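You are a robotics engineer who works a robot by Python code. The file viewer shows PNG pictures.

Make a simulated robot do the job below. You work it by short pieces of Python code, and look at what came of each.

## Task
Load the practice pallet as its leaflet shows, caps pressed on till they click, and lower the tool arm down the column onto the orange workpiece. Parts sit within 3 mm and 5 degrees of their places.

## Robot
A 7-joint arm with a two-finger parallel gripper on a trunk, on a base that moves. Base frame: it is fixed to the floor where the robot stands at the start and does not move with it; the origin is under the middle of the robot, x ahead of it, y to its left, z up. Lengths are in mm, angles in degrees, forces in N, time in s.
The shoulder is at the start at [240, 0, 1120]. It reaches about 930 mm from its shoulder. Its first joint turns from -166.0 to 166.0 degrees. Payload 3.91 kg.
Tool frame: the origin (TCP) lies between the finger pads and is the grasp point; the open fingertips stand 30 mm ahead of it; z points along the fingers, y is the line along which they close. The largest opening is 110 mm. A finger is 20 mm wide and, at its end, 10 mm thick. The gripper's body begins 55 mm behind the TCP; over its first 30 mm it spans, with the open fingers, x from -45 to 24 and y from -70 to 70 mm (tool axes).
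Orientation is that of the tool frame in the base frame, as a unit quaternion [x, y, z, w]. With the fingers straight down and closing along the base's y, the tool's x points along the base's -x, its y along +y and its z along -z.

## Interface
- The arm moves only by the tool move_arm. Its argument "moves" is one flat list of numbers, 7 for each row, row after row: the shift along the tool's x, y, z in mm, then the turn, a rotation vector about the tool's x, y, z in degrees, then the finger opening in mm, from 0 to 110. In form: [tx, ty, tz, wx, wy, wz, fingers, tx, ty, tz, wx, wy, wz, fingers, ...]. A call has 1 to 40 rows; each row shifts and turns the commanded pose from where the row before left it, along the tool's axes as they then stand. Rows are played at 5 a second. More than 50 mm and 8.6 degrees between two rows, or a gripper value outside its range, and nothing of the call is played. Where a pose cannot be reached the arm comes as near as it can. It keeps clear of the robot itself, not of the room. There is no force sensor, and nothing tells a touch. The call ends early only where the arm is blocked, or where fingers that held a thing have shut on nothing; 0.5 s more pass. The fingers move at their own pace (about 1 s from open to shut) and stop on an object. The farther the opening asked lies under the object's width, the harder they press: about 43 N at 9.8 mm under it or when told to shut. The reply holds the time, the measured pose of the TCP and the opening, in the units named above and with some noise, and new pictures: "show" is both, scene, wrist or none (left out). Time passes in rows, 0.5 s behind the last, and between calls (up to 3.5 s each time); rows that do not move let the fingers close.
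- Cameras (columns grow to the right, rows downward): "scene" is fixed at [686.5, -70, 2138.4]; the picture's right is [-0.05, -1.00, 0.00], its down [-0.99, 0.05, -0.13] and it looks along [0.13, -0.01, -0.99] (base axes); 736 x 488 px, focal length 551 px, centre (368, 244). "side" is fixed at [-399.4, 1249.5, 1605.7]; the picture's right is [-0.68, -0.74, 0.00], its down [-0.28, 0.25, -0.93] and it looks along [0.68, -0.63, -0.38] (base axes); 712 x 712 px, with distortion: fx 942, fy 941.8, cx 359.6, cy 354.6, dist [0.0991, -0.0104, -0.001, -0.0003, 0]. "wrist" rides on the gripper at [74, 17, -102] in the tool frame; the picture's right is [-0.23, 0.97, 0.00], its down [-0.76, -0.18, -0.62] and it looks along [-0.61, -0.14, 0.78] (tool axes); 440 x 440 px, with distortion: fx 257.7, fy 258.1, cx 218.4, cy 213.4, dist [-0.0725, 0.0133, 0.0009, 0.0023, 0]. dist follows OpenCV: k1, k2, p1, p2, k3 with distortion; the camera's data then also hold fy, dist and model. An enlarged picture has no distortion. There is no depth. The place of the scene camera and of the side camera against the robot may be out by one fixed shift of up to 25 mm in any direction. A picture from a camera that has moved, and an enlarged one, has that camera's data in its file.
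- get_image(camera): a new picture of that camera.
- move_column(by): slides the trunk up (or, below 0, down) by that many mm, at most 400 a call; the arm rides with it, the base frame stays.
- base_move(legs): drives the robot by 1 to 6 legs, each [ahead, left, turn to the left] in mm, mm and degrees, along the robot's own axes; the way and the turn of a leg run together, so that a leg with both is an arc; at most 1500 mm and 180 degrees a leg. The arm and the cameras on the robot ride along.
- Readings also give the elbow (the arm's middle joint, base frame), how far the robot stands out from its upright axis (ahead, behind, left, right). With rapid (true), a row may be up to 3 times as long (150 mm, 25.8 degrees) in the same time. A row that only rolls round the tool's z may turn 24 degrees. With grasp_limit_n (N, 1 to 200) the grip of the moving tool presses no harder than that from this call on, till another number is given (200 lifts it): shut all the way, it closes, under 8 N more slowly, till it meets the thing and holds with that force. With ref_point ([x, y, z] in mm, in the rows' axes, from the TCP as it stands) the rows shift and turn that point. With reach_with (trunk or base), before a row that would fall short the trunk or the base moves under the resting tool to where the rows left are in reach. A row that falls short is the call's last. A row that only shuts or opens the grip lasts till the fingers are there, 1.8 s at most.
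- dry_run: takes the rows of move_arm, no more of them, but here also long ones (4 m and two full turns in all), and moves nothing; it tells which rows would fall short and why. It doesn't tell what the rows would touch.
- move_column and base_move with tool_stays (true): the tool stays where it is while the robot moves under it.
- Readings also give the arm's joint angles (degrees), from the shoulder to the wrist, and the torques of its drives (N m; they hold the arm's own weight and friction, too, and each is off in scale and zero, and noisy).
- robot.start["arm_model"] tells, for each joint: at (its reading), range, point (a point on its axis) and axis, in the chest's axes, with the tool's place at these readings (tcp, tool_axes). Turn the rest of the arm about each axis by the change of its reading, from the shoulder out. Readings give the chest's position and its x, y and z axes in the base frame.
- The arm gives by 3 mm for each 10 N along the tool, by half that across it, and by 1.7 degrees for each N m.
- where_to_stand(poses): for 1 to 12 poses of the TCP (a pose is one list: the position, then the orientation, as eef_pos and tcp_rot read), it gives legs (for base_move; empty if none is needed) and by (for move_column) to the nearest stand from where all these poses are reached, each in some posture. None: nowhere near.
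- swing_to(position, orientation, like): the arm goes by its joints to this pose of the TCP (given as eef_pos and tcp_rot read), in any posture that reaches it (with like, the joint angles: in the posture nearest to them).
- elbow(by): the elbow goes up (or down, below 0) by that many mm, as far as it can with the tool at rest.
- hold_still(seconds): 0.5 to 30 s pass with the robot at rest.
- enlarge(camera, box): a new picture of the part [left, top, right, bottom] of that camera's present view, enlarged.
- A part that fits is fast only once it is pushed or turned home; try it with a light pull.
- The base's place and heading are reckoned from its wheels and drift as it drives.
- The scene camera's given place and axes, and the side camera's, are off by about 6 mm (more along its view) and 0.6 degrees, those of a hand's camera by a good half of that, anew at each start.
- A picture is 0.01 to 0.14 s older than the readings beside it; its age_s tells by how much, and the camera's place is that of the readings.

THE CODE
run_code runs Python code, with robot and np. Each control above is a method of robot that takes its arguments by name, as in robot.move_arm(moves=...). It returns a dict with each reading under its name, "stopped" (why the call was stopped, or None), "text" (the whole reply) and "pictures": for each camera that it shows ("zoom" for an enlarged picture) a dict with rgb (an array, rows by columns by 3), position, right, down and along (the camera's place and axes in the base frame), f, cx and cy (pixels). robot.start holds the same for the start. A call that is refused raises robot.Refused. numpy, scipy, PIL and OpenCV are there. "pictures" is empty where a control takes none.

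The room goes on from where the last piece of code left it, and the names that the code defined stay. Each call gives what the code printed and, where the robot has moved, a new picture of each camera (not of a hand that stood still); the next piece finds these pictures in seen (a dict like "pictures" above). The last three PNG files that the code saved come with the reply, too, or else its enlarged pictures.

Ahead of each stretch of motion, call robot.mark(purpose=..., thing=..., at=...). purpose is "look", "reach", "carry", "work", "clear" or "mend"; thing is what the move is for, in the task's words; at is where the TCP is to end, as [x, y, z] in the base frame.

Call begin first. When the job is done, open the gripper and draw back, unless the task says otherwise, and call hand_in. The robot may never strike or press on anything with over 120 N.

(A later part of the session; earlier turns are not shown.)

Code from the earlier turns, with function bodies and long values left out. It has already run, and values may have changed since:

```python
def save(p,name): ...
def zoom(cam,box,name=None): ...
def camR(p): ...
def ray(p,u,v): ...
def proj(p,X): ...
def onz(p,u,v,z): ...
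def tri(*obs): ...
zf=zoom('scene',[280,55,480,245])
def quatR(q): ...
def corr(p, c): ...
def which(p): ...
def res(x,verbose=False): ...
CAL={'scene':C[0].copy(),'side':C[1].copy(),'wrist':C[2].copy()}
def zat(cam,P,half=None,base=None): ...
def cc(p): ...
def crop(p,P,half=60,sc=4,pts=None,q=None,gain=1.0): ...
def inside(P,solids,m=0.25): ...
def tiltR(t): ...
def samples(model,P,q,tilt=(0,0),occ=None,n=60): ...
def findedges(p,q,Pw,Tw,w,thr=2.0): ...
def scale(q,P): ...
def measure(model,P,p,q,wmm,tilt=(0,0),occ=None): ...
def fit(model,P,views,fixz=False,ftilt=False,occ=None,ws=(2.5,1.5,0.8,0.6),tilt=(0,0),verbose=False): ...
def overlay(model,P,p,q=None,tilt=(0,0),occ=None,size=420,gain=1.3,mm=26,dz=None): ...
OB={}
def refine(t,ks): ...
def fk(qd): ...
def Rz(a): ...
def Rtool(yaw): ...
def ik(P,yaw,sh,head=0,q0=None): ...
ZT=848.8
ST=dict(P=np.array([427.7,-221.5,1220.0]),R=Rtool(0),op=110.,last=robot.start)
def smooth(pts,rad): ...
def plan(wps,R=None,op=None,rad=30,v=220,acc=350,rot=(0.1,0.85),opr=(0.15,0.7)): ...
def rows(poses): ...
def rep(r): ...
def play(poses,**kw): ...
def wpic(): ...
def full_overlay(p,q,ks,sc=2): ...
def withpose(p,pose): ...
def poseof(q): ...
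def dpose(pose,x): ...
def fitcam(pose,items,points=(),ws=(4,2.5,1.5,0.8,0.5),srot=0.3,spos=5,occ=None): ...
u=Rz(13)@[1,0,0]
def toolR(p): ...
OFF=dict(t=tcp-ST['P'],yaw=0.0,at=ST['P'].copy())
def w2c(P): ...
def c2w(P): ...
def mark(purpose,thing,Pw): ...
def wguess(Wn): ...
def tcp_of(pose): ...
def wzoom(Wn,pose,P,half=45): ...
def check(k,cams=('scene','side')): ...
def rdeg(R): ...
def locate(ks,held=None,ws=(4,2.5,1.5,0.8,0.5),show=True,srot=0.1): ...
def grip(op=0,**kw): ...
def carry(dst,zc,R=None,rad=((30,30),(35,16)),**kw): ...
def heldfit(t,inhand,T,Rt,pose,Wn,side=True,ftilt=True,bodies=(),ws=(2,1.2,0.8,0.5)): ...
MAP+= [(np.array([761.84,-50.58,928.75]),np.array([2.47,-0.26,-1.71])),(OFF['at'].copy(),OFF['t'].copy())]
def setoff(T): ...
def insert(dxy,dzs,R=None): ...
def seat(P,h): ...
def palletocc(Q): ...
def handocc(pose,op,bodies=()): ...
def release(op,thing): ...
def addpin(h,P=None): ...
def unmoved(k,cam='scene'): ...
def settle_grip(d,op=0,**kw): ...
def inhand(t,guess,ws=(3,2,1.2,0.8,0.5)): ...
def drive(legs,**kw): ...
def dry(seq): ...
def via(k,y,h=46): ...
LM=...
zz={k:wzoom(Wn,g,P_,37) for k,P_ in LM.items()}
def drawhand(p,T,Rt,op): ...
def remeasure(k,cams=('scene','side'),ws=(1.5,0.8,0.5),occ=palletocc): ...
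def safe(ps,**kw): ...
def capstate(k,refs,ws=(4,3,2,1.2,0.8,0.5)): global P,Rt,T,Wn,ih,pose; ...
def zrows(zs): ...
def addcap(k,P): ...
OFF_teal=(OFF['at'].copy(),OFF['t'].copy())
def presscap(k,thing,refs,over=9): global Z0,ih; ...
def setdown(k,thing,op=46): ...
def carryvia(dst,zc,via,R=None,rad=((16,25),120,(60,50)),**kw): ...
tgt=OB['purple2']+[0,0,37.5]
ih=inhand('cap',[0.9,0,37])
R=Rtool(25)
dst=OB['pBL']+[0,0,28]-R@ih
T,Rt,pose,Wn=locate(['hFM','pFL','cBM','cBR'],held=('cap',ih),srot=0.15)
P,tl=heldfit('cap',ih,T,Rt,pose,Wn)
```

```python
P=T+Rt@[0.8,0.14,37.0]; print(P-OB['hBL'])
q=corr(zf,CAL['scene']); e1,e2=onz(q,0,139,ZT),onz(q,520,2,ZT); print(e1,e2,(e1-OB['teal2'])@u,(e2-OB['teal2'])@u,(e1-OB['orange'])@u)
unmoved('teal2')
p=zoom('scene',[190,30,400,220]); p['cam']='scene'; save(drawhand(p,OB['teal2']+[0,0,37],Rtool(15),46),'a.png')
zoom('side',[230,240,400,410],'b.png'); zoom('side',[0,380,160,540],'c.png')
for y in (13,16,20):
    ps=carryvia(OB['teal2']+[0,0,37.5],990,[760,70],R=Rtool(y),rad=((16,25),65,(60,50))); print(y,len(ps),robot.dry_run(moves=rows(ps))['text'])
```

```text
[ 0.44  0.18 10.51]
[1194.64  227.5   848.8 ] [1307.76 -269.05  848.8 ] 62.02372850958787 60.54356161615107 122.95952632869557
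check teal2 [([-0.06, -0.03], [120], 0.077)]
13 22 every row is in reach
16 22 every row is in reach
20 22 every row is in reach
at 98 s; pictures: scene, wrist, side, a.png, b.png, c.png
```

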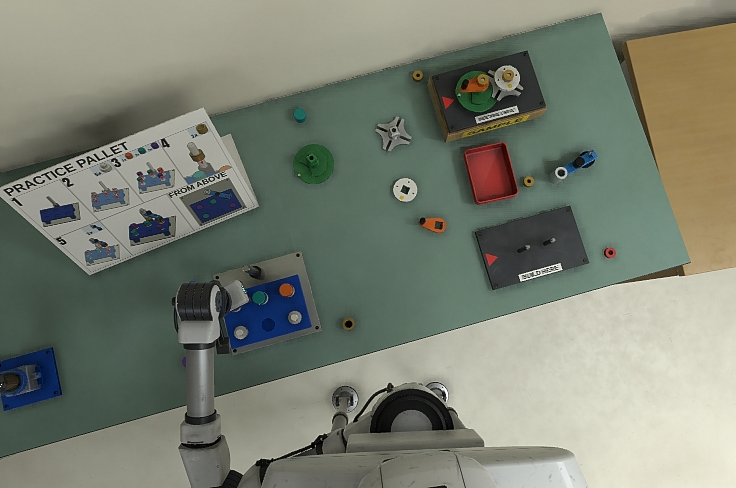

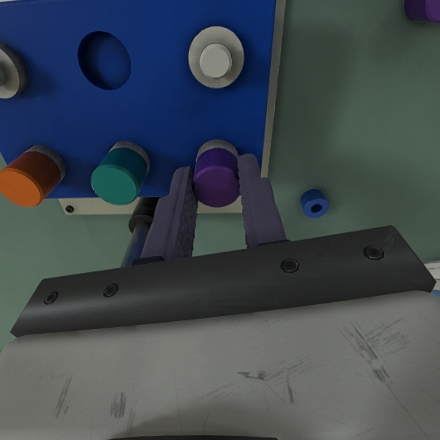

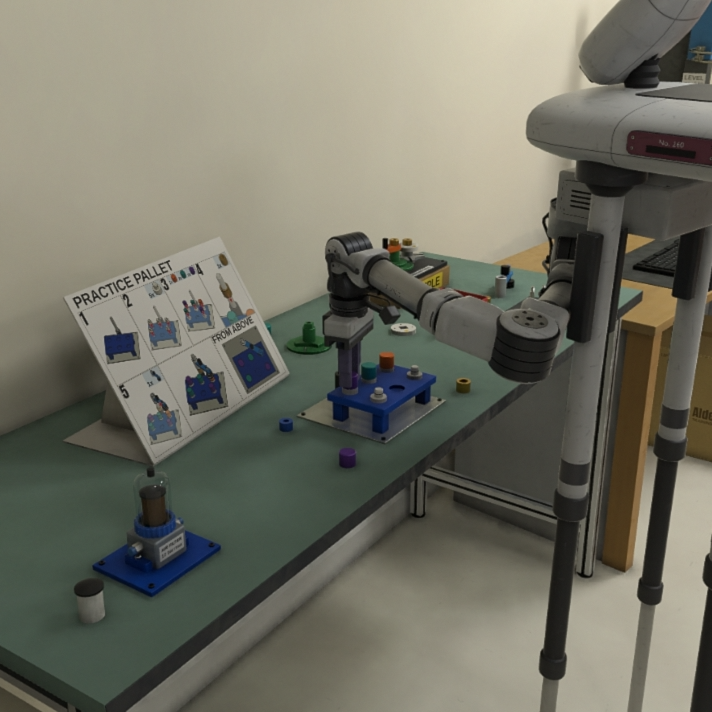

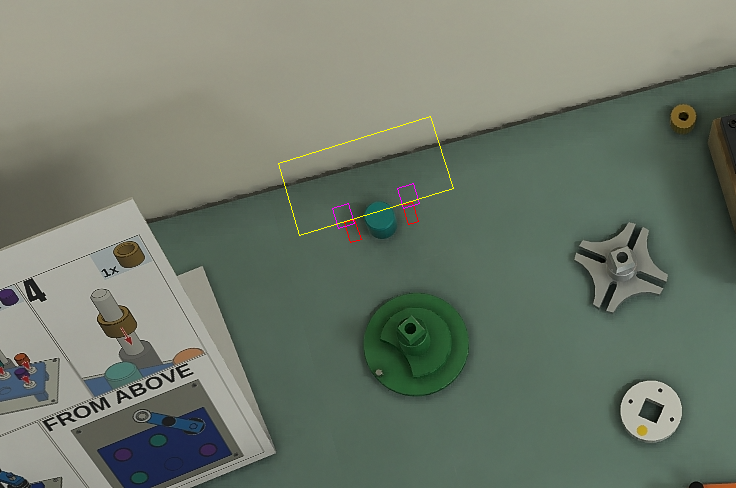

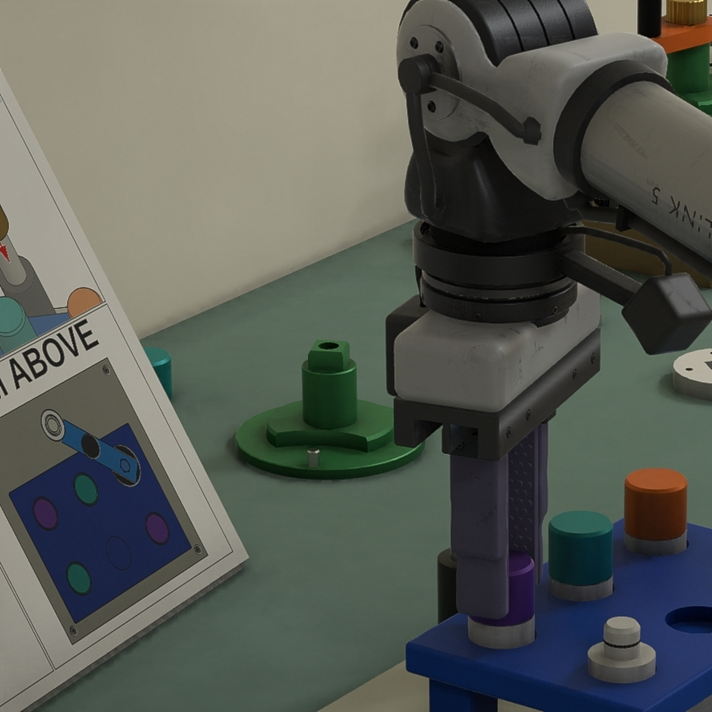

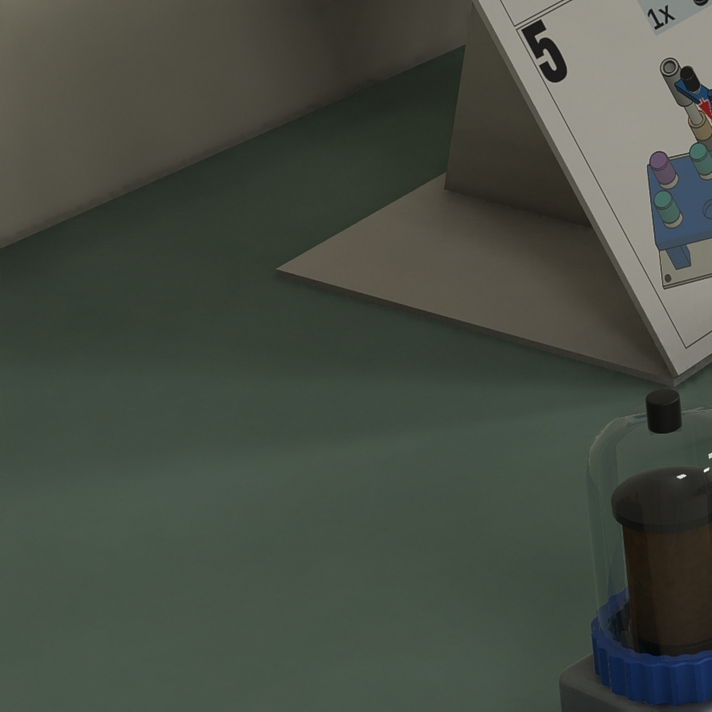

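```python
setdown('pBL','purple cap')
OFF['t']=np.array([9.5,-7.3,-1.7]); OFF['at']=np.array([1127,-50,887.])
tgt=OB['teal2']+[0,0,37.5]; mark('reach','teal cap',tgt)
safe(carryvia(tgt,992,[760,70],R=Rtool(14),rad=((16,25),65,(60,50)),rot=(0.2,0.6)))
T,Rt,pose,Wn=locate(['teal2']); print('cap in tool',Rt.T@(OB['teal2']-T))
```

```text
t 98.2 cmd [714.41 229.34 949.61] meas-cmd [ 1.69 -0.94  0.49] fk-cmd [ 0.65 -2.75  2.07] rot [-0.11 -0.02  0.18] op 26.7 stop None 
  q [-117.1, 83.0, 79.9, 120.4, 90.9, 102.2, 152.5] tq [1.24, 17.41, -8.5, 1.01, 0.13, -0.14, -0.17] elbow [362.8, 206.4, 1079.4] chest [394.2, -127.3, 1118.8]
t 99.0 cmd [714.41 229.34 949.61] meas-cmd [ 1.29 -1.94 -0.41] fk-cmd [ 0.26 -2.55  1.21] rot [-0.11 -0.02  0.18] op 45.6 stop None 
  q [-117.2, 82.9, 80.0, 120.4, 91.0, 102.1, 152.5] tq [0.77, 16.24, -7.44, 0.98, 0.0, -0.05, -0.07] elbow [362.8, 206.4, 1079.4] chest [394.1, -127.4, 1118.9]
t 104.0 cmd [1156.55   81.5   888.  ] meas-cmd [ 0.65 -2.9   0.8 ] fk-cmd [ 0.21 -1.24 -0.06] rot [ 0.    0.   -0.22] op 45.6 stop None 
  q [-39.1, 88.7, 92.4, 43.7, 89.2, 87.4, 161.6] tq [0.24, 26.06, -5.07, 0.42, 0.05, -0.11, -0.17] elbow [799.4, 70.8, 1108.6] chest [394.0, -126.3, 1118.4]
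tcp world [1165.7    74.11  886.42] err vs expected [-0.7  -0.02  0.12] rot read [ 0.04 -0.06 -0.29] fit rot [-0.  0. -0.] n [119] med 0.046 sd [0.42 0.27 0.63]
cap in tool [-0.64 -0.16 37.62]
at 104 s; pictures: scene, wrist, side, a.png
```

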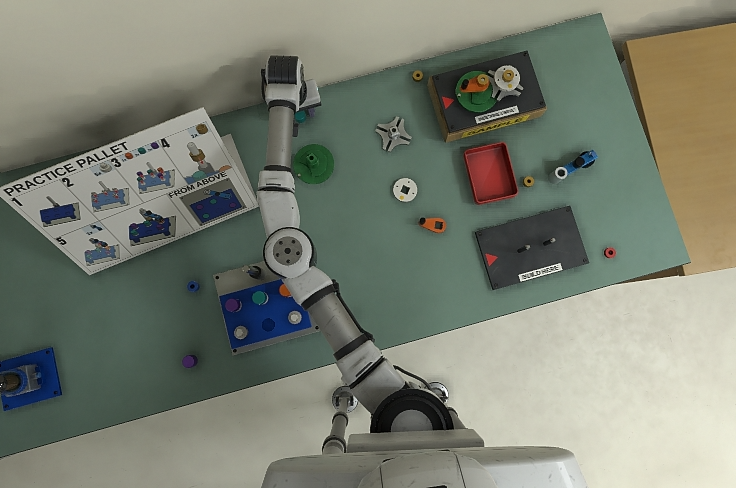

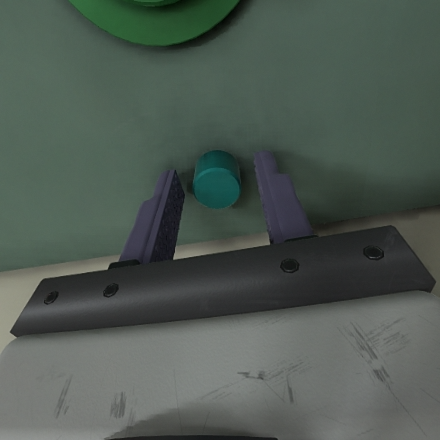

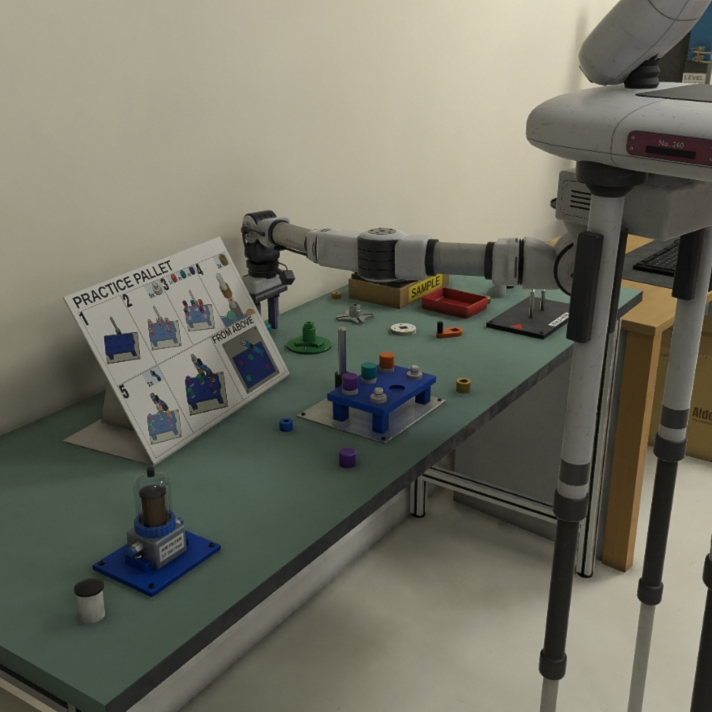

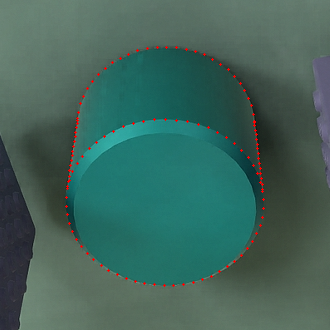

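```python
setoff(T)
for k in ['pFL','pFR']: remeasure(k)
for k in ['cBL','cBM']: remeasure(k)
grip(0)
ih=inhand('cap',[-0.6,0,37.6])
mark('carry','teal cap',OB['pFL']+[0,0,14+37.6])
a=ST['P'].copy(); z=993.
safe(plan([np.r_[a[:2],z],np.r_[w2c([850,100,0])[:2],z]],rad=[(60,45)]))
r=drive([[-80,-95,0]])
```

```text
offset [ 9.15 -7.39 -1.58]
pFL [661.84 210.21 897.91] [-0.45  0.51 -6.93] [107, 126] 0.041
pFR [689.14  92.23 897.9 ] [-0.18 -0.48 -6.94] [105, 131] 0.031
cBL [721.5 223.5 911.9] [0.68 0.29 7.  ] [89, 102] 0.123
cBM [734.43 165.39 912.16] [0.11 0.66 7.25] [90, 104] 0.094
t 104.7 cmd [1156.55   81.5   888.  ] meas-cmd [ 0.65 -2.9   0.6 ] fk-cmd [ 0.21 -1.88 -0.07] rot [ 0.01 -0.11 -0.22] op 26.8 stop None 
  q [-39.1, 88.7, 92.4, 43.8, 89.2, 87.4, 161.6] tq [0.63, 26.16, -5.47, 0.03, 0.04, -0.08, -0.09] elbow [799.4, 70.8, 1108.6] chest [394.0, -126.3, 1118.4]
held [1166.7    74.4   848.38] [83] 0.054 in tool [-0.99  0.02 38.04]
t 107.9 cmd [840.79 106.57 993.  ] meas-cmd [-1.79 -1.67 -0.2 ] fk-cmd [-1.1  -1.46  0.12] rot [ 0.01 -0.11 -0.22] op 26.8 stop None 
  q [-94.1, 95.7, 80.8, 119.6, 80.5, 95.0, 139.9] tq [0.43, 15.56, -7.42, -1.43, -0.05, 0.05, -0.08] elbow [500.9, 233.5, 1158.2] chest [394.0, -126.4, 1118.8]
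time: 109.6
eef_pos: [759.6, 13.2, 993.7]
tcp_rot: [-0.122, 0.993, 0.001, 0.0]
opening: 26.8
joint angles: [-94.1, 95.7, 80.8, 119.6, 80.5, 95.1, 139.9]
joint torques: [0.84, 16.57, -8.1, -0.8, 0.12, -0.09, -0.15]
elbow: [422.1, 140.9, 1161.8]
trunk travel left (down, up): [-634.0, 48.0]
robot x, y, heading: [175.0, -218.1, 0.3]
stands out: [634.0, 340.0, 427.0, 340.0]
chest position: [315.5, -221.2, 1118.0]
chest axes: [[1.0, 0.0049, 0.0003], [-0.0049, 1.0, 0.0002], [-0.0003, -0.0002, 1.0]]
t 109.6 cmd [759.6  13.2 993.7] meas-cmd [0. 0. 0.] fk-cmd [ 0.35 -0.88 -1.2 ] rot [ 0.11  0.01 -0.29] op 26.8 stop None 
  q [-94.1, 95.7, 80.8, 119.6, 80.5, 95.1, 139.9] tq [0.84, 16.57, -8.1, -0.8, 0.12, -0.09, -0.15] elbow [422.1, 140.9, 1161.8] chest [315.5, -221.2, 1118.0]
at 110 s; pictures: scene, wrist, side, b.png
```

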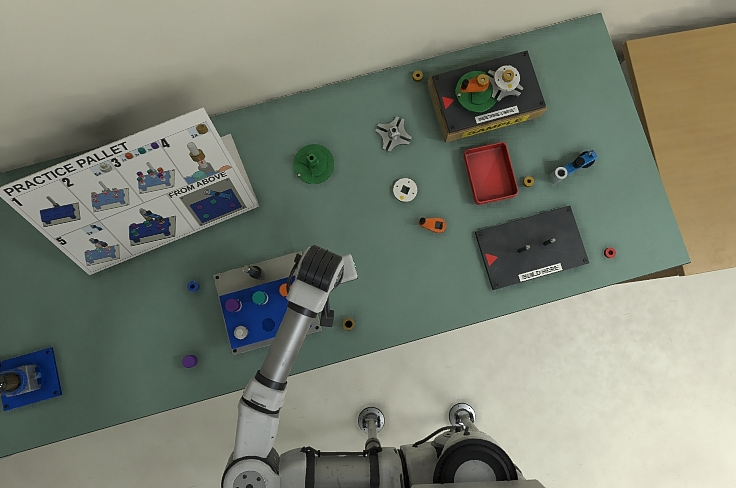

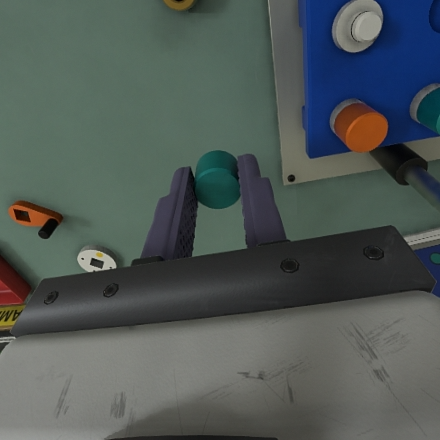

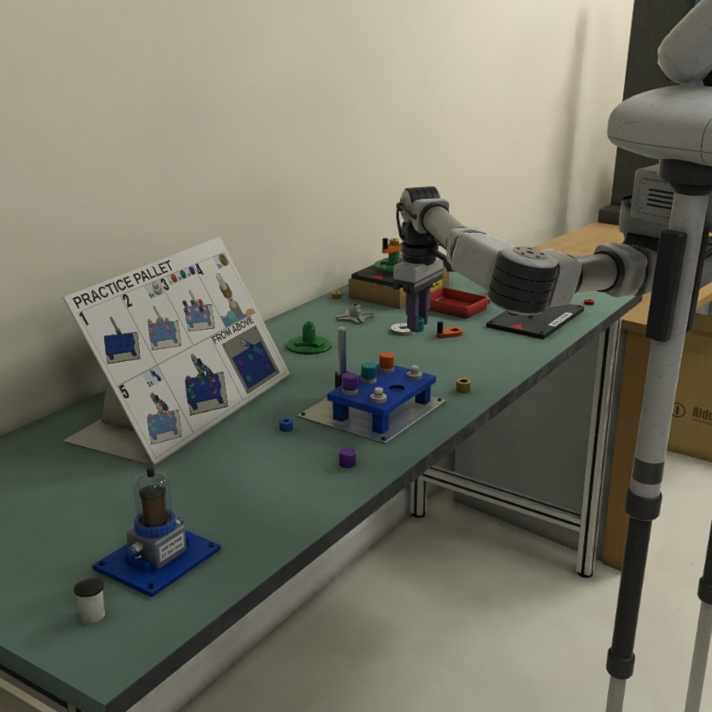

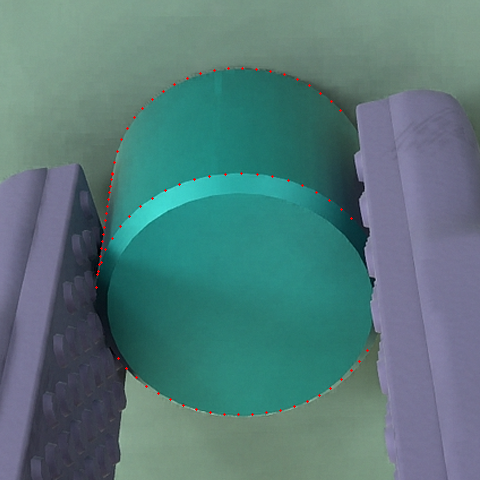

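```python
ih=np.array([-0.64,0,37.62])
OFF['t']=np.array([9.,-6,-1.3]); OFF['at']=ST['P'].copy(); OFF['yaw']=0
T,Rt,pose,Wn=locate(['pFR','cBR','cBM'],held=('cap',ih),srot=0.4,ws=(8,6,4,2.5,1.5,0.8,0.5)); print(rdeg(Rt@ST['R'].T))
P,tl=heldfit('cap',ih,T,Rt,pose,Wn)
for k in ('ydot','crank'):
    zz[k]=wzoom(Wn,pose,LM[k],37); print(k,proj(withpose(zz[k],pose),LM[k]))
save(np.hstack([zz[k]['rgb'] for k in ('ydot','crank')]),'c.png')
```

```text
tcp world [766.51   7.15 992.16] err vs expected [-2.09 -0.05 -0.24] rot read [ 0.01 -0.06 -0.31] fit rot [-0.02  0.16 -0.29] n [137, 120, 53] med 0.038 sd [0.76 0.56 0.51]
[-0.01  0.1  -0.6 ]
held [767.55   7.44 954.06] [83, 62] 0.067 in tool [-1.15  0.02 38.1 ]
 with tilt [767.61   7.43 954.12] [-0.04 -0.29] 0.053 in tool [-1.21  0.   38.04]
ydot [[224.1  215.43]]
crank [[229.11 220.65]]
at 110 s; pictures: a.png, b.png, c.png
```

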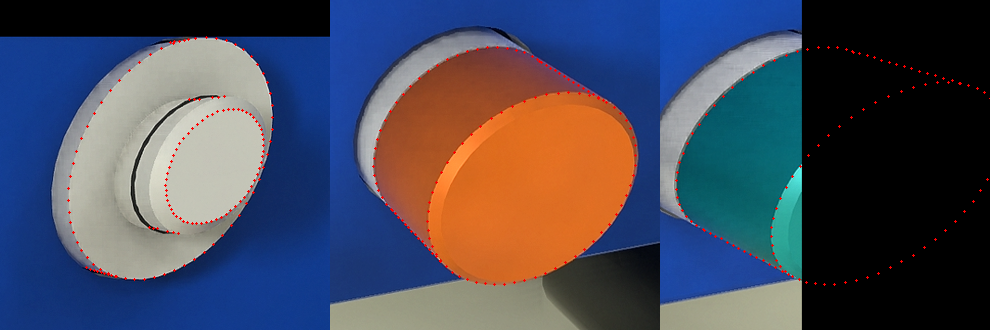

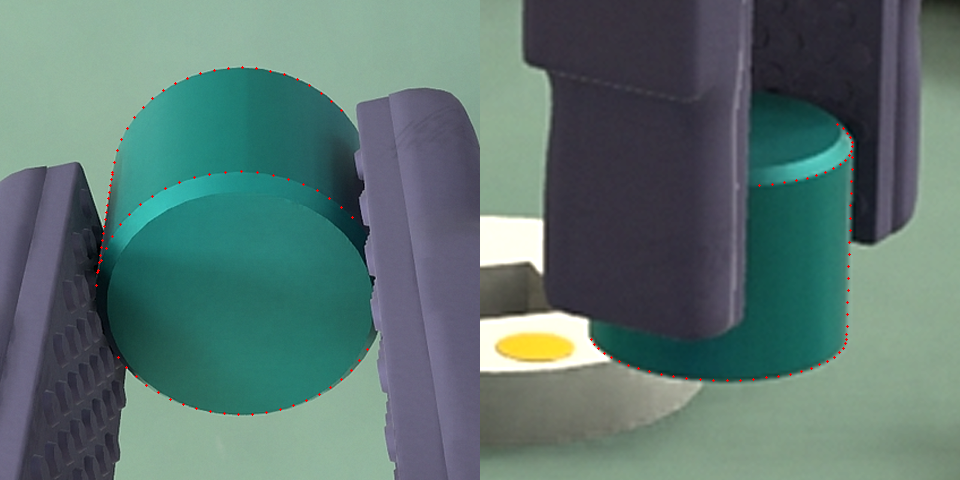

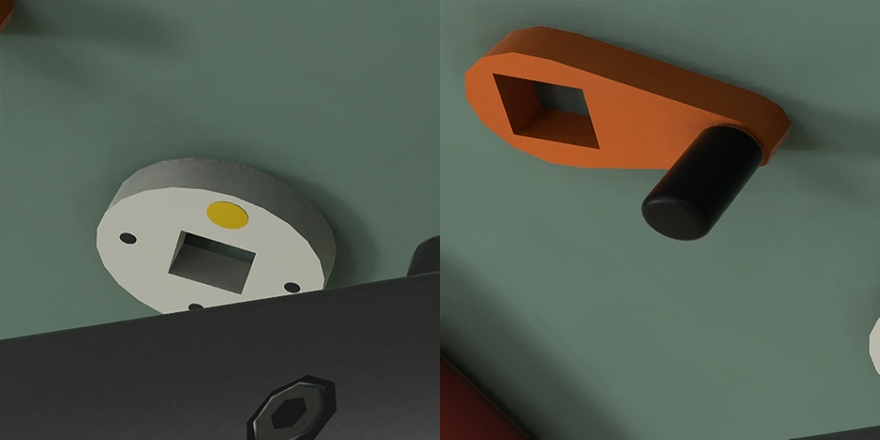

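```python
ST['R']=Rtool(14); OFF['yaw']=-0.12; MAP.clear(); setoff(T); ih=Rt.T@(P-T)
R=Rtool(25); dst=OB['pFL']+[0,0,28]-R@ih; mark('carry','teal cap',dst-[0,0,14])
d=w2c(dst+[0,0,4.5])
safe(plan([np.r_[d[:2],ST['P'][2]],d],R=R,rad=[(35,18)]))
T,Rt,pose,Wn=locate(['hFM','pFR','purple','cBR'],held=('cap',ih),srot=0.15)
P,tl=heldfit('cap',ih,T,Rt,pose,Wn); print('to pin top',OB['pFL']+[0,0,28]-P)
```

```text
offset [ 6.91 -6.05 -1.54]
t 112.0 cmd [653.42 215.52 969.99] meas-cmd [ 0.28 -2.22  0.11] fk-cmd [ 1.13 -2.44 -2.19] rot [ 0.02 -0.11  0.29] op 26.8 stop None 
  q [-112.9, 92.2, 83.7, 104.0, 86.2, 95.6, 163.7] tq [0.56, 18.01, -7.87, -0.17, 0.09, -0.13, -0.08] elbow [305.7, 124.7, 1136.2] chest [315.5, -221.4, 1117.9]
tcp world [661.84 208.71 967.85] err vs expected [ 1.09 -0.99 -0.6 ] rot read [-0.03 -0.02  0.25] fit rot [ 0.   -0.04 -0.31] n [60, 131, 120, 107] med 0.061 sd [0.38 0.44 0.19]
held [662.78 209.2  929.98] [83, 55] 0.064 in tool [-1.04  0.08 37.87]
 with tilt [662.84 209.2  930.04] [-0.02 -0.34] 0.043 in tool [-1.09  0.06 37.8 ]
to pin top [-1.    1.01 -4.13]
at 112 s; pictures: scene, wrist, side, a.png, b.png
```

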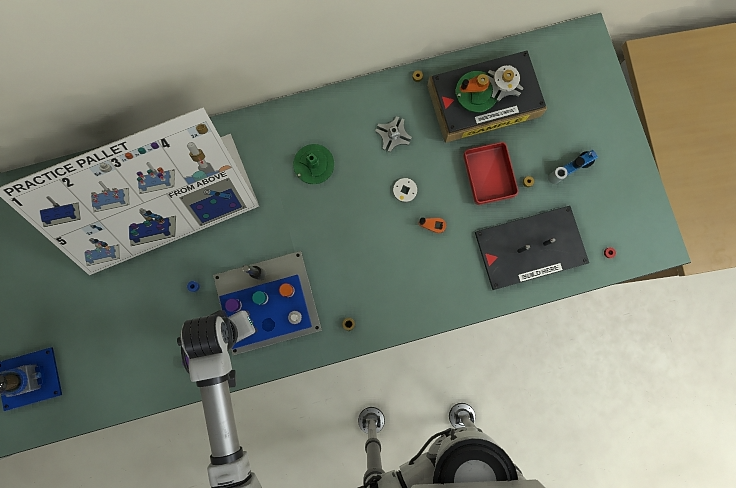

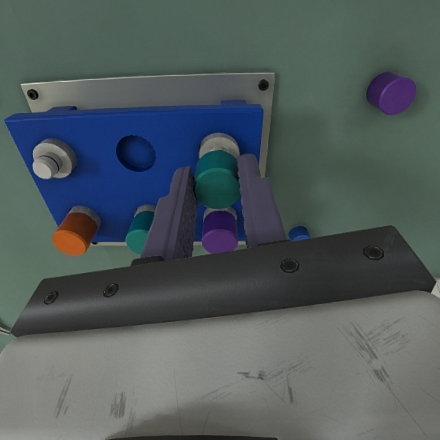

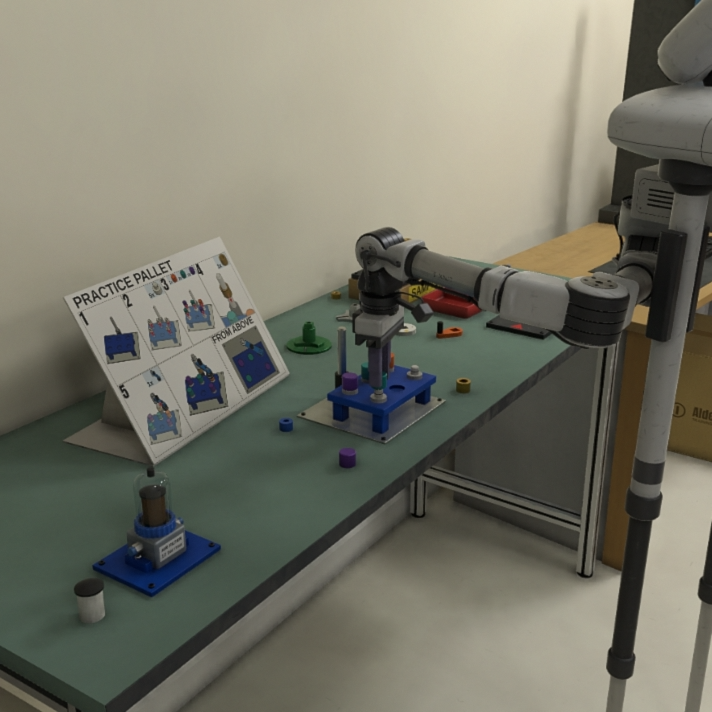

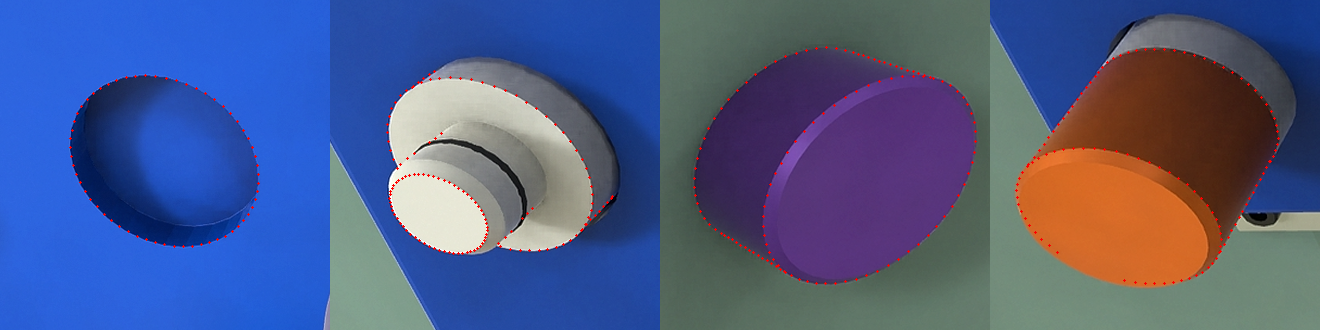

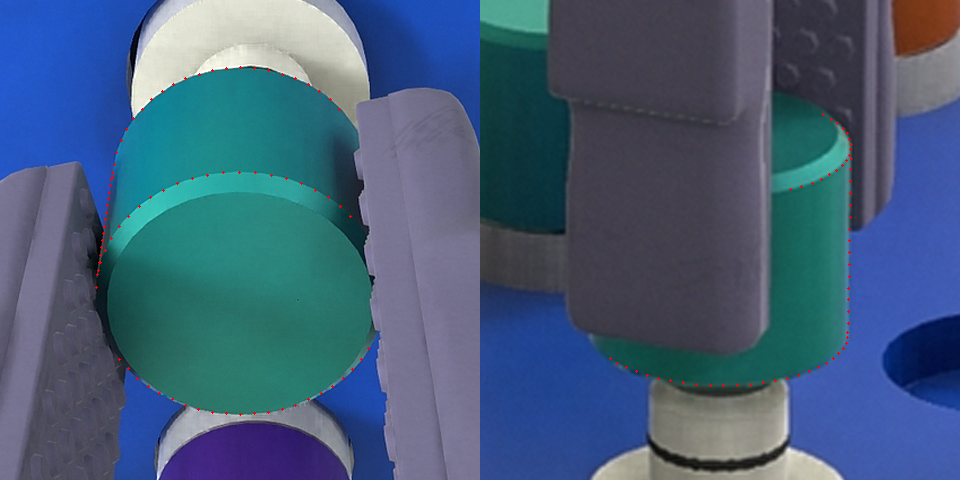

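```python
capstate.__defaults__=((1.5,1.0,0.6,0.5),)
presscap('pFL','teal cap',['hFM','pFR','purple'],over=9.5)
```

```text
offset [ 8.42 -6.82 -2.14]
t 113.8 cmd [652.64 216.27 942.36] meas-cmd [-1.14 -2.67  9.64] fk-cmd [ 0.71 -1.2   8.97] rot [ 0.32 -0.4   0.07] op 26.8 stop None 
  q [-113.3, 90.8, 85.4, 104.4, 88.1, 93.8, 163.9] tq [-0.32, 11.85, -0.05, 0.42, 0.28, 0.26, -0.1] elbow [301.5, 122.6, 1128.0] chest [314.4, -221.3, 1119.8]
tcp world [660.5  209.55 949.77] err vs expected [-0.57  0.09 -0.08] rot read [ 0.2  -0.54  0.21] fit rot [-0.05 -0.04 -0.31] n [60, 133, 120] med 0.045 sd [0.49 0.45 0.22]
held [661.76 210.09 911.42] [83, 57] 0.099 in tool [-0.98  0.03 38.37]
 with tilt [662.22 210.09 911.41] [ 0.01 -0.99] 0.096 in tool [-1.4  -0.16 38.38]
cap - shoulder [ 0.37 -0.12 -0.5 ]
t 114.7 cmd [652.64 216.27 954.86] meas-cmd [ 0.36 -1.17 -1.16] fk-cmd [-0.16 -2.35 -0.38] rot [-0.2  -0.16  0.07] op 26.8 stop None 
  q [-113.3, 91.1, 85.1, 104.3, 87.5, 94.3, 164.0] tq [-0.67, 18.78, -8.51, -0.32, 0.39, 0.25, -0.1] elbow [303.4, 124.9, 1130.8] chest [314.8, -221.6, 1120.1]
tcp world [660.51 209.53 951.64] err vs expected [-0.56  0.07  0.09] rot read [-0.14 -0.07  0.23] fit rot [-0.05 -0.07 -0.36] n [60, 131, 120] med 0.042 sd [0.5  0.46 0.22]
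held [661.88 209.91 913.1 ] [82, 53] 0.108 in tool [-1.37 -0.07 38.55]
 with tilt [662.   209.84 913.24] [-0.35 -0.63] 0.089 in tool [-1.46 -0.19 38.4 ]
cap - shoulder [ 0.16 -0.37  1.33]
vs hole [-0.29  0.14  8.41]
at 115 s; pictures: scene, wrist, side, b.png, a.png
```

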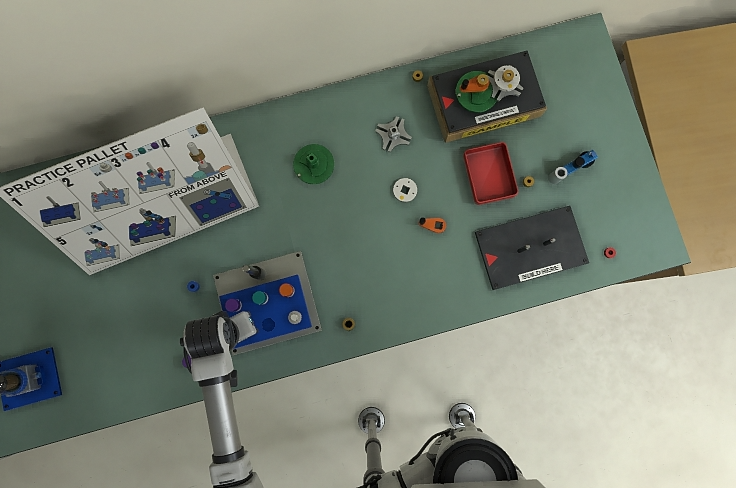

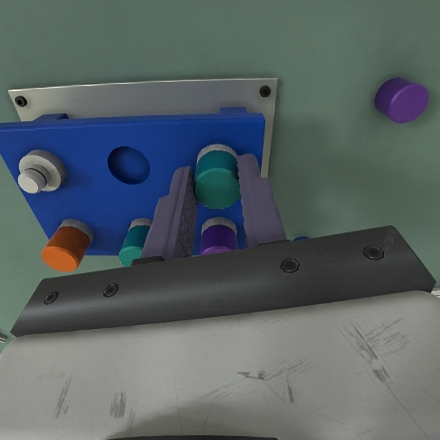

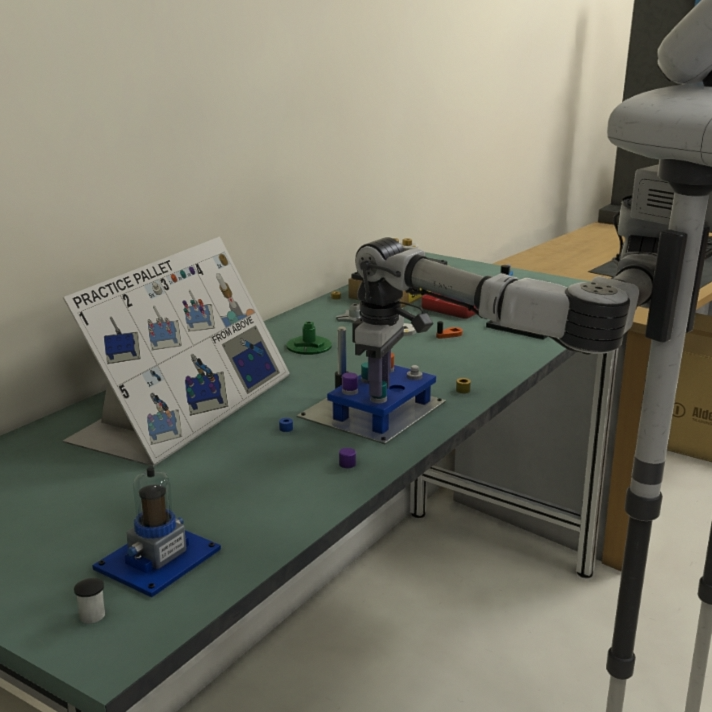

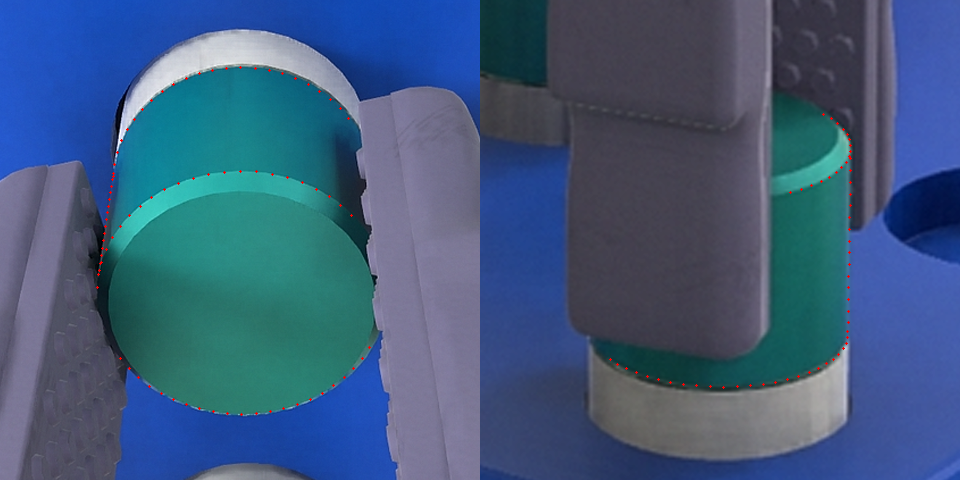

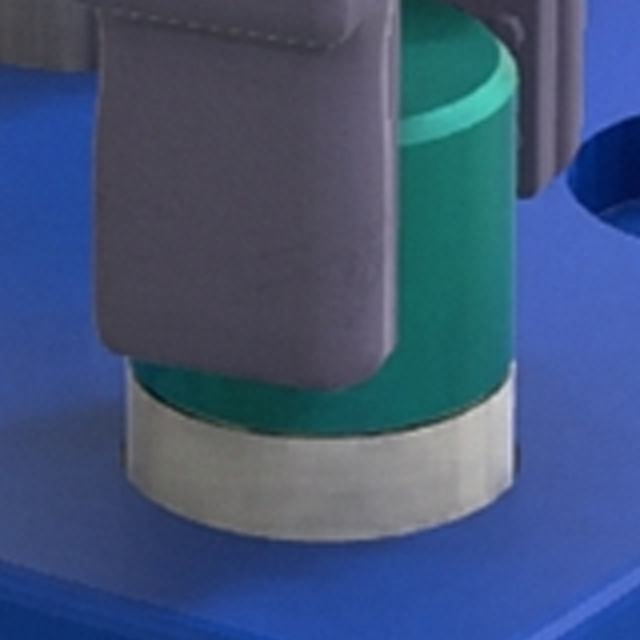

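```python
unmoved('purple','side')
P=T+Rt@[-1.1,0,37.9]
setdown('pFL','teal cap')
tgt=OB['purple']+[0,0,37.5]; mark('reach','purple cap',tgt)
safe(carry(tgt,988,R=Rtool(55),rad=((16,25),(45,55)),rot=(0.2,0.8)))
T,Rt,pose,Wn=locate(['purple']); print('cap in tool',Rt.T@(OB['purple']-T))
```

```text
check purple [([0.0, 0.04], [108], 0.042)]
t 115.4 cmd [653.13 216.16 952.72] meas-cmd [ 0.07 -1.06 -1.22] fk-cmd [-0.84 -1.54  0.6 ] rot [-0.11 -0.02  0.18] op 26.8 stop None 
  q [-113.2, 91.1, 85.3, 104.2, 87.7, 94.3, 163.9] tq [0.31, 19.23, -8.23, 0.22, 0.33, 0.02, -0.17] elbow [304.2, 123.2, 1131.3] chest [314.7, -221.6, 1120.3]
t 115.9 cmd [653.13 216.16 952.72] meas-cmd [-0.03 -0.96 -1.22] fk-cmd [-0.62 -1.44  0.64] rot [-0.22 -0.05  0.18] op 45.5 stop None 
  q [-113.2, 91.1, 85.3, 104.2, 87.7, 94.2, 163.9] tq [0.89, 19.19, -8.11, 0.18, 0.03, 0.0, -0.09] elbow [304.2, 123.2, 1131.3] chest [314.6, -221.6, 1120.3]
t 118.8 cmd [593.89 343.39 888.43] meas-cmd [-0.09  0.11 -0.83] fk-cmd [ 0.19 -0.37 -0.28] rot [-0.26 -0.    0.18] op 45.5 stop None 
  q [-112.6, 86.4, 89.8, 81.1, 93.4, 89.8, 156.6] tq [0.35, 22.63, -8.17, 1.41, 0.04, 0.04, -0.05] elbow [305.0, 126.0, 1097.0] chest [313.9, -220.9, 1120.1]
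tcp world [603.51 338.79 885.64] err vs expected [ 0.92  2.09 -0.64] rot read [-0.31  0.02  0.27] fit rot [-0.  0.  0.] n [119] med 0.038 sd [0.35 0.32 0.59]
cap in tool [ 2.08 -0.34 36.87]
at 119 s; pictures: scene, wrist, side, a.png
```

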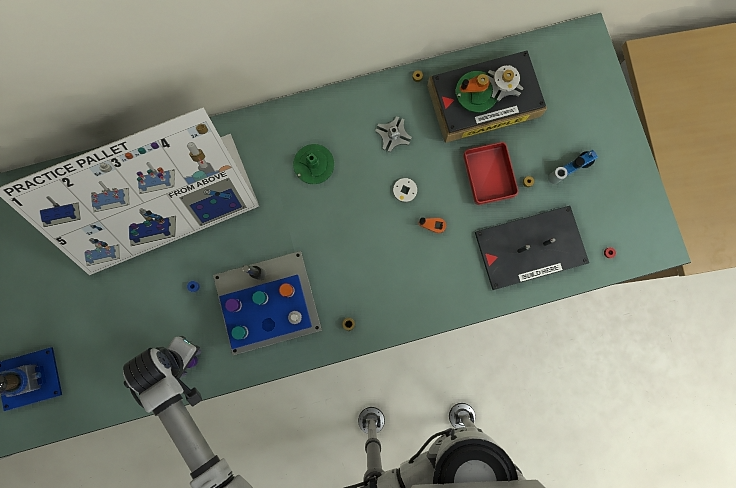

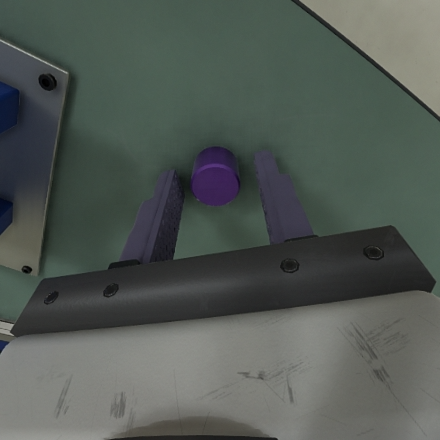

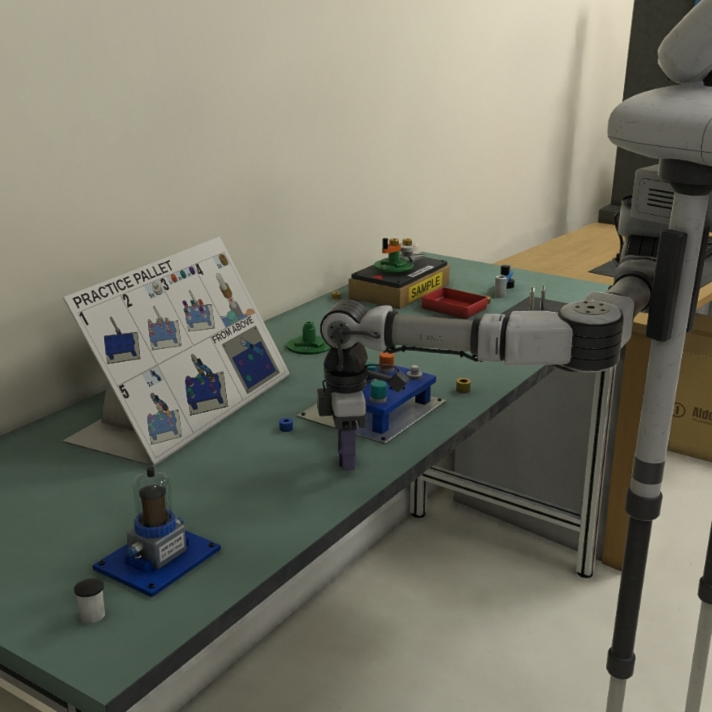

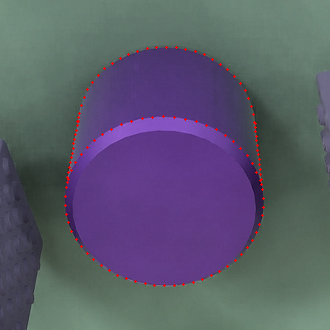

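```python
setoff(T)
for k in ['pFR','cFL','cBL','cBM','cBR']: remeasure(k,('scene',))
d=OB['purple']-T; settle_grip([d[0],d[1],0])
ih=inhand('cap',[0.3,0,36.9],ws=(2,1.2,0.8,0.5))
OFF['t']=np.array([7.8,-6.4,-1.8]); OFF['at']=np.array([680,100,970.])
R=Rtool(13); dst=OB['pFR']+[0,0,28]-R@ih; mark('carry','purple cap',dst-[0,0,14])
safe(carry(dst+[0,0,4.5],994,R=R,rad=((55,45),(30,18)),rot=(0.25,0.8)))
T,Rt,pose,Wn=locate(['hFM','cFL','sleeve','cBM'],held=('cap',ih),srot=0.15)
P,tl=heldfit('cap',ih,T,Rt,pose,Wn,ws=(1.5,1,0.6,0.5)); print('to pin top',OB['pFR']+[0,0,28]-P)
```

```text
offset [ 9.62 -4.6  -2.78]
pFR [689.14  92.28 897.9 ] [-0.18 -0.43 -6.94] [105] 0.034
cFL [661.94 210.39 911.97] [-0.36  0.69  7.13] [90] 0.099
cBL [721.43 223.53 911.9 ] [0.61 0.32 7.  ] [90] 0.106
cBM [734.47 165.45 912.16] [0.15 0.72 7.25] [90] 0.09
cBR [748.25 106.71 911.97] [0.41 0.48 7.08] [89] 0.105
t 119.9 cmd [592.97 341.29 888.43] meas-cmd [ 0.63  0.81 -0.63] fk-cmd [-0.6   0.33 -0.05] rot [-0.26 -0.    0.18] op 26.6 stop None 
  q [-113.0, 86.4, 89.8, 81.7, 93.5, 89.8, 156.3] tq [0.94, 22.08, -8.15, 1.4, -0.03, -0.02, -0.11] elbow [306.2, 127.7, 1096.6] chest [313.9, -220.9, 1120.1]
held [602.51 336.72 848.63] [83] 0.043 in tool [-0.17  0.06 37.02]
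t 123.1 cmd [681.19  98.59 969.21] meas-cmd [-1.19  0.71 -3.01] fk-cmd [-1.32  0.85 -2.26] rot [-0.35  0.07  0.33] op 26.6 stop None 
  q [-110.2, 92.4, 83.2, 120.2, 84.2, 94.7, 156.5] tq [0.37, 16.11, -7.91, 0.08, 0.1, -0.08, -0.07] elbow [323.3, 129.0, 1139.5] chest [314.0, -220.9, 1120.1]
tcp world [688.04  93.73 965.77] err vs expected [-0.95  1.55 -1.64] rot read [-0.38  0.11  0.37] fit rot [ 0.08  0.07 -0.32] n [60, 104, 178, 85] med 0.067 sd [0.4  0.43 0.2 ]
held [688.34  93.65 928.27] [82, 60] 0.065 in tool [-0.43  0.02 37.5 ]
 with tilt [688.35  93.57 928.38] [-0.5  -0.35] 0.06 in tool [-0.43 -0.06 37.39]
to pin top [ 0.79 -1.28 -2.49]
at 123 s; pictures: scene, wrist, side, a.png, b.png
```

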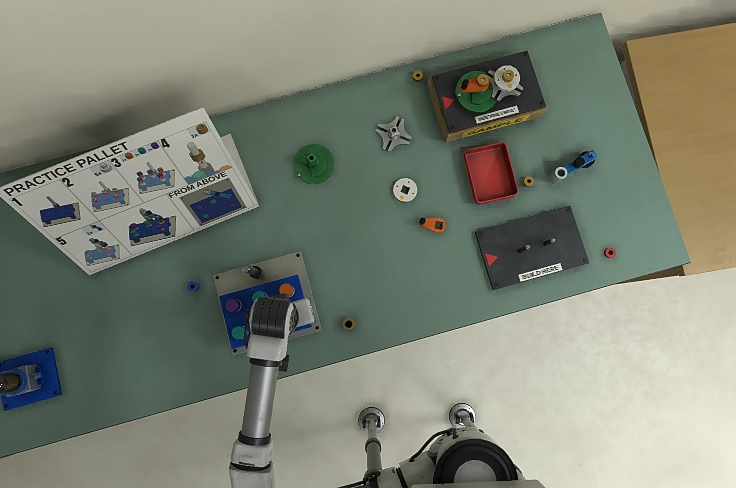

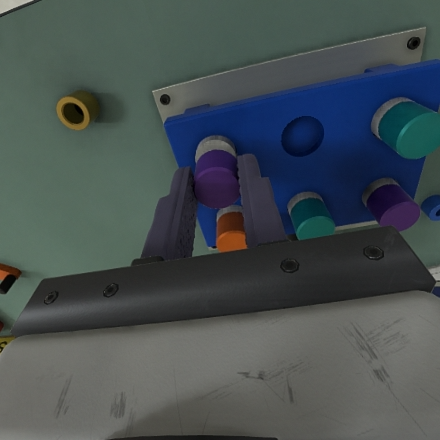

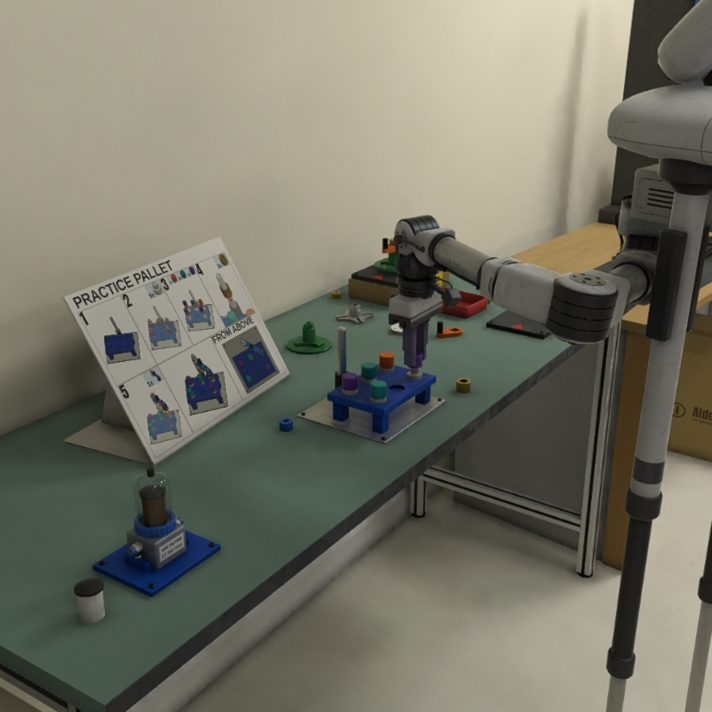

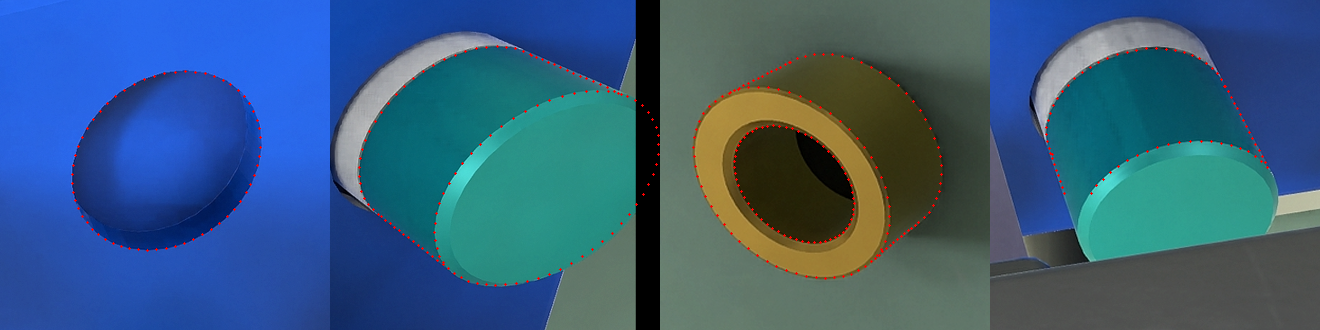

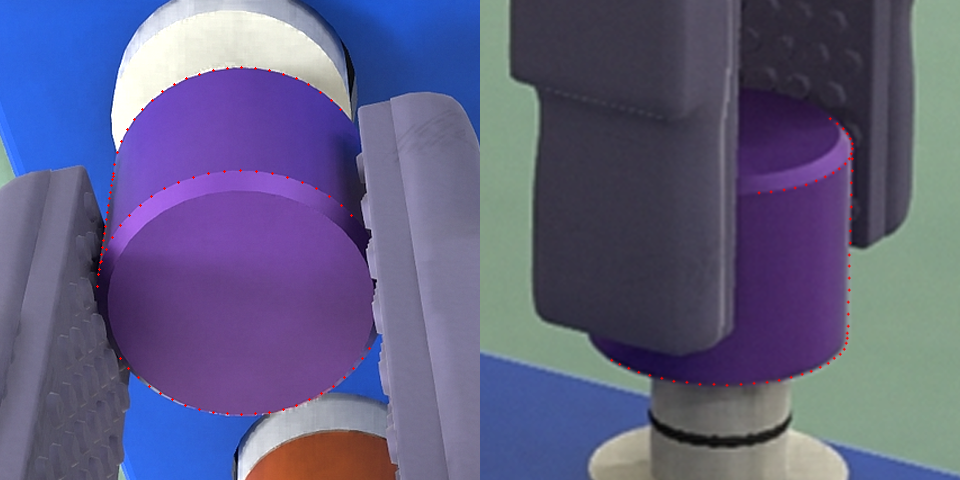

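```python
presscap('pFR','purple cap',['hFM','cFL','sleeve','cBM'],over=10)
```

```text
offset [ 6.85 -4.85 -3.44]
t 125.0 cmd [682.08  97.52 942.72] meas-cmd [-0.68  0.88  7.48] fk-cmd [0.53 0.63 7.71] rot [-0.07 -0.35  0.33] op 26.6 stop None 
  q [-110.1, 91.3, 85.3, 120.8, 86.5, 93.2, 156.2] tq [0.37, 12.14, -1.1, 0.23, 0.22, -0.25, -0.18] elbow [322.0, 129.1, 1131.5] chest [314.5, -220.7, 1120.4]
tcp world [689.03  92.01 949.38] err vs expected [ 0.11 -0.65  2.62] rot read [ 0.02 -0.19  0.36] fit rot [ 0.03  0.05 -0.26] n [60, 77, 178, 20] med 0.058 sd [0.45 0.57 0.22]
held [689.41  92.1  911.69] [82, 59] 0.093 in tool [-0.3  -0.02 37.69]
 with tilt [689.58  92.05 911.81] [-0.18 -0.54] 0.084 in tool [-0.45 -0.1  37.57]
cap - shoulder [ 0.44 -0.23 -0.09]
t 126.0 cmd [682.08  97.52 955.72] meas-cmd [-0.18  0.28 -1.02] fk-cmd [ 0.38  1.01 -0.25] rot [0.   0.   0.33] op 26.6 stop None 
  q [-110.1, 91.3, 84.3, 120.7, 85.9, 94.1, 156.1] tq [0.58, 16.73, -7.72, -0.33, -0.03, 0.01, -0.08] elbow [322.0, 129.1, 1131.5] chest [315.2, -220.2, 1119.8]
tcp world [688.96  92.23 953.65] err vs expected [ 0.04 -0.43  2.39] rot read [-0.16 -0.02  0.39] fit rot [ 0.06  0.05 -0.3 ] n [60, 84, 178, 29] med 0.063 sd [0.47 0.55 0.22]
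held [689.3   92.24 915.86] [82, 60] 0.115 in tool [-0.37 -0.01 37.79]
 with tilt [689.49  92.15 916.  ] [-0.3  -0.57] 0.081 in tool [-0.53 -0.13 37.65]
cap - shoulder [ 0.34 -0.13  4.11]
vs hole [ 0.16 -0.56 11.17]
at 126 s; pictures: scene, wrist, side, b.png, a.png
```

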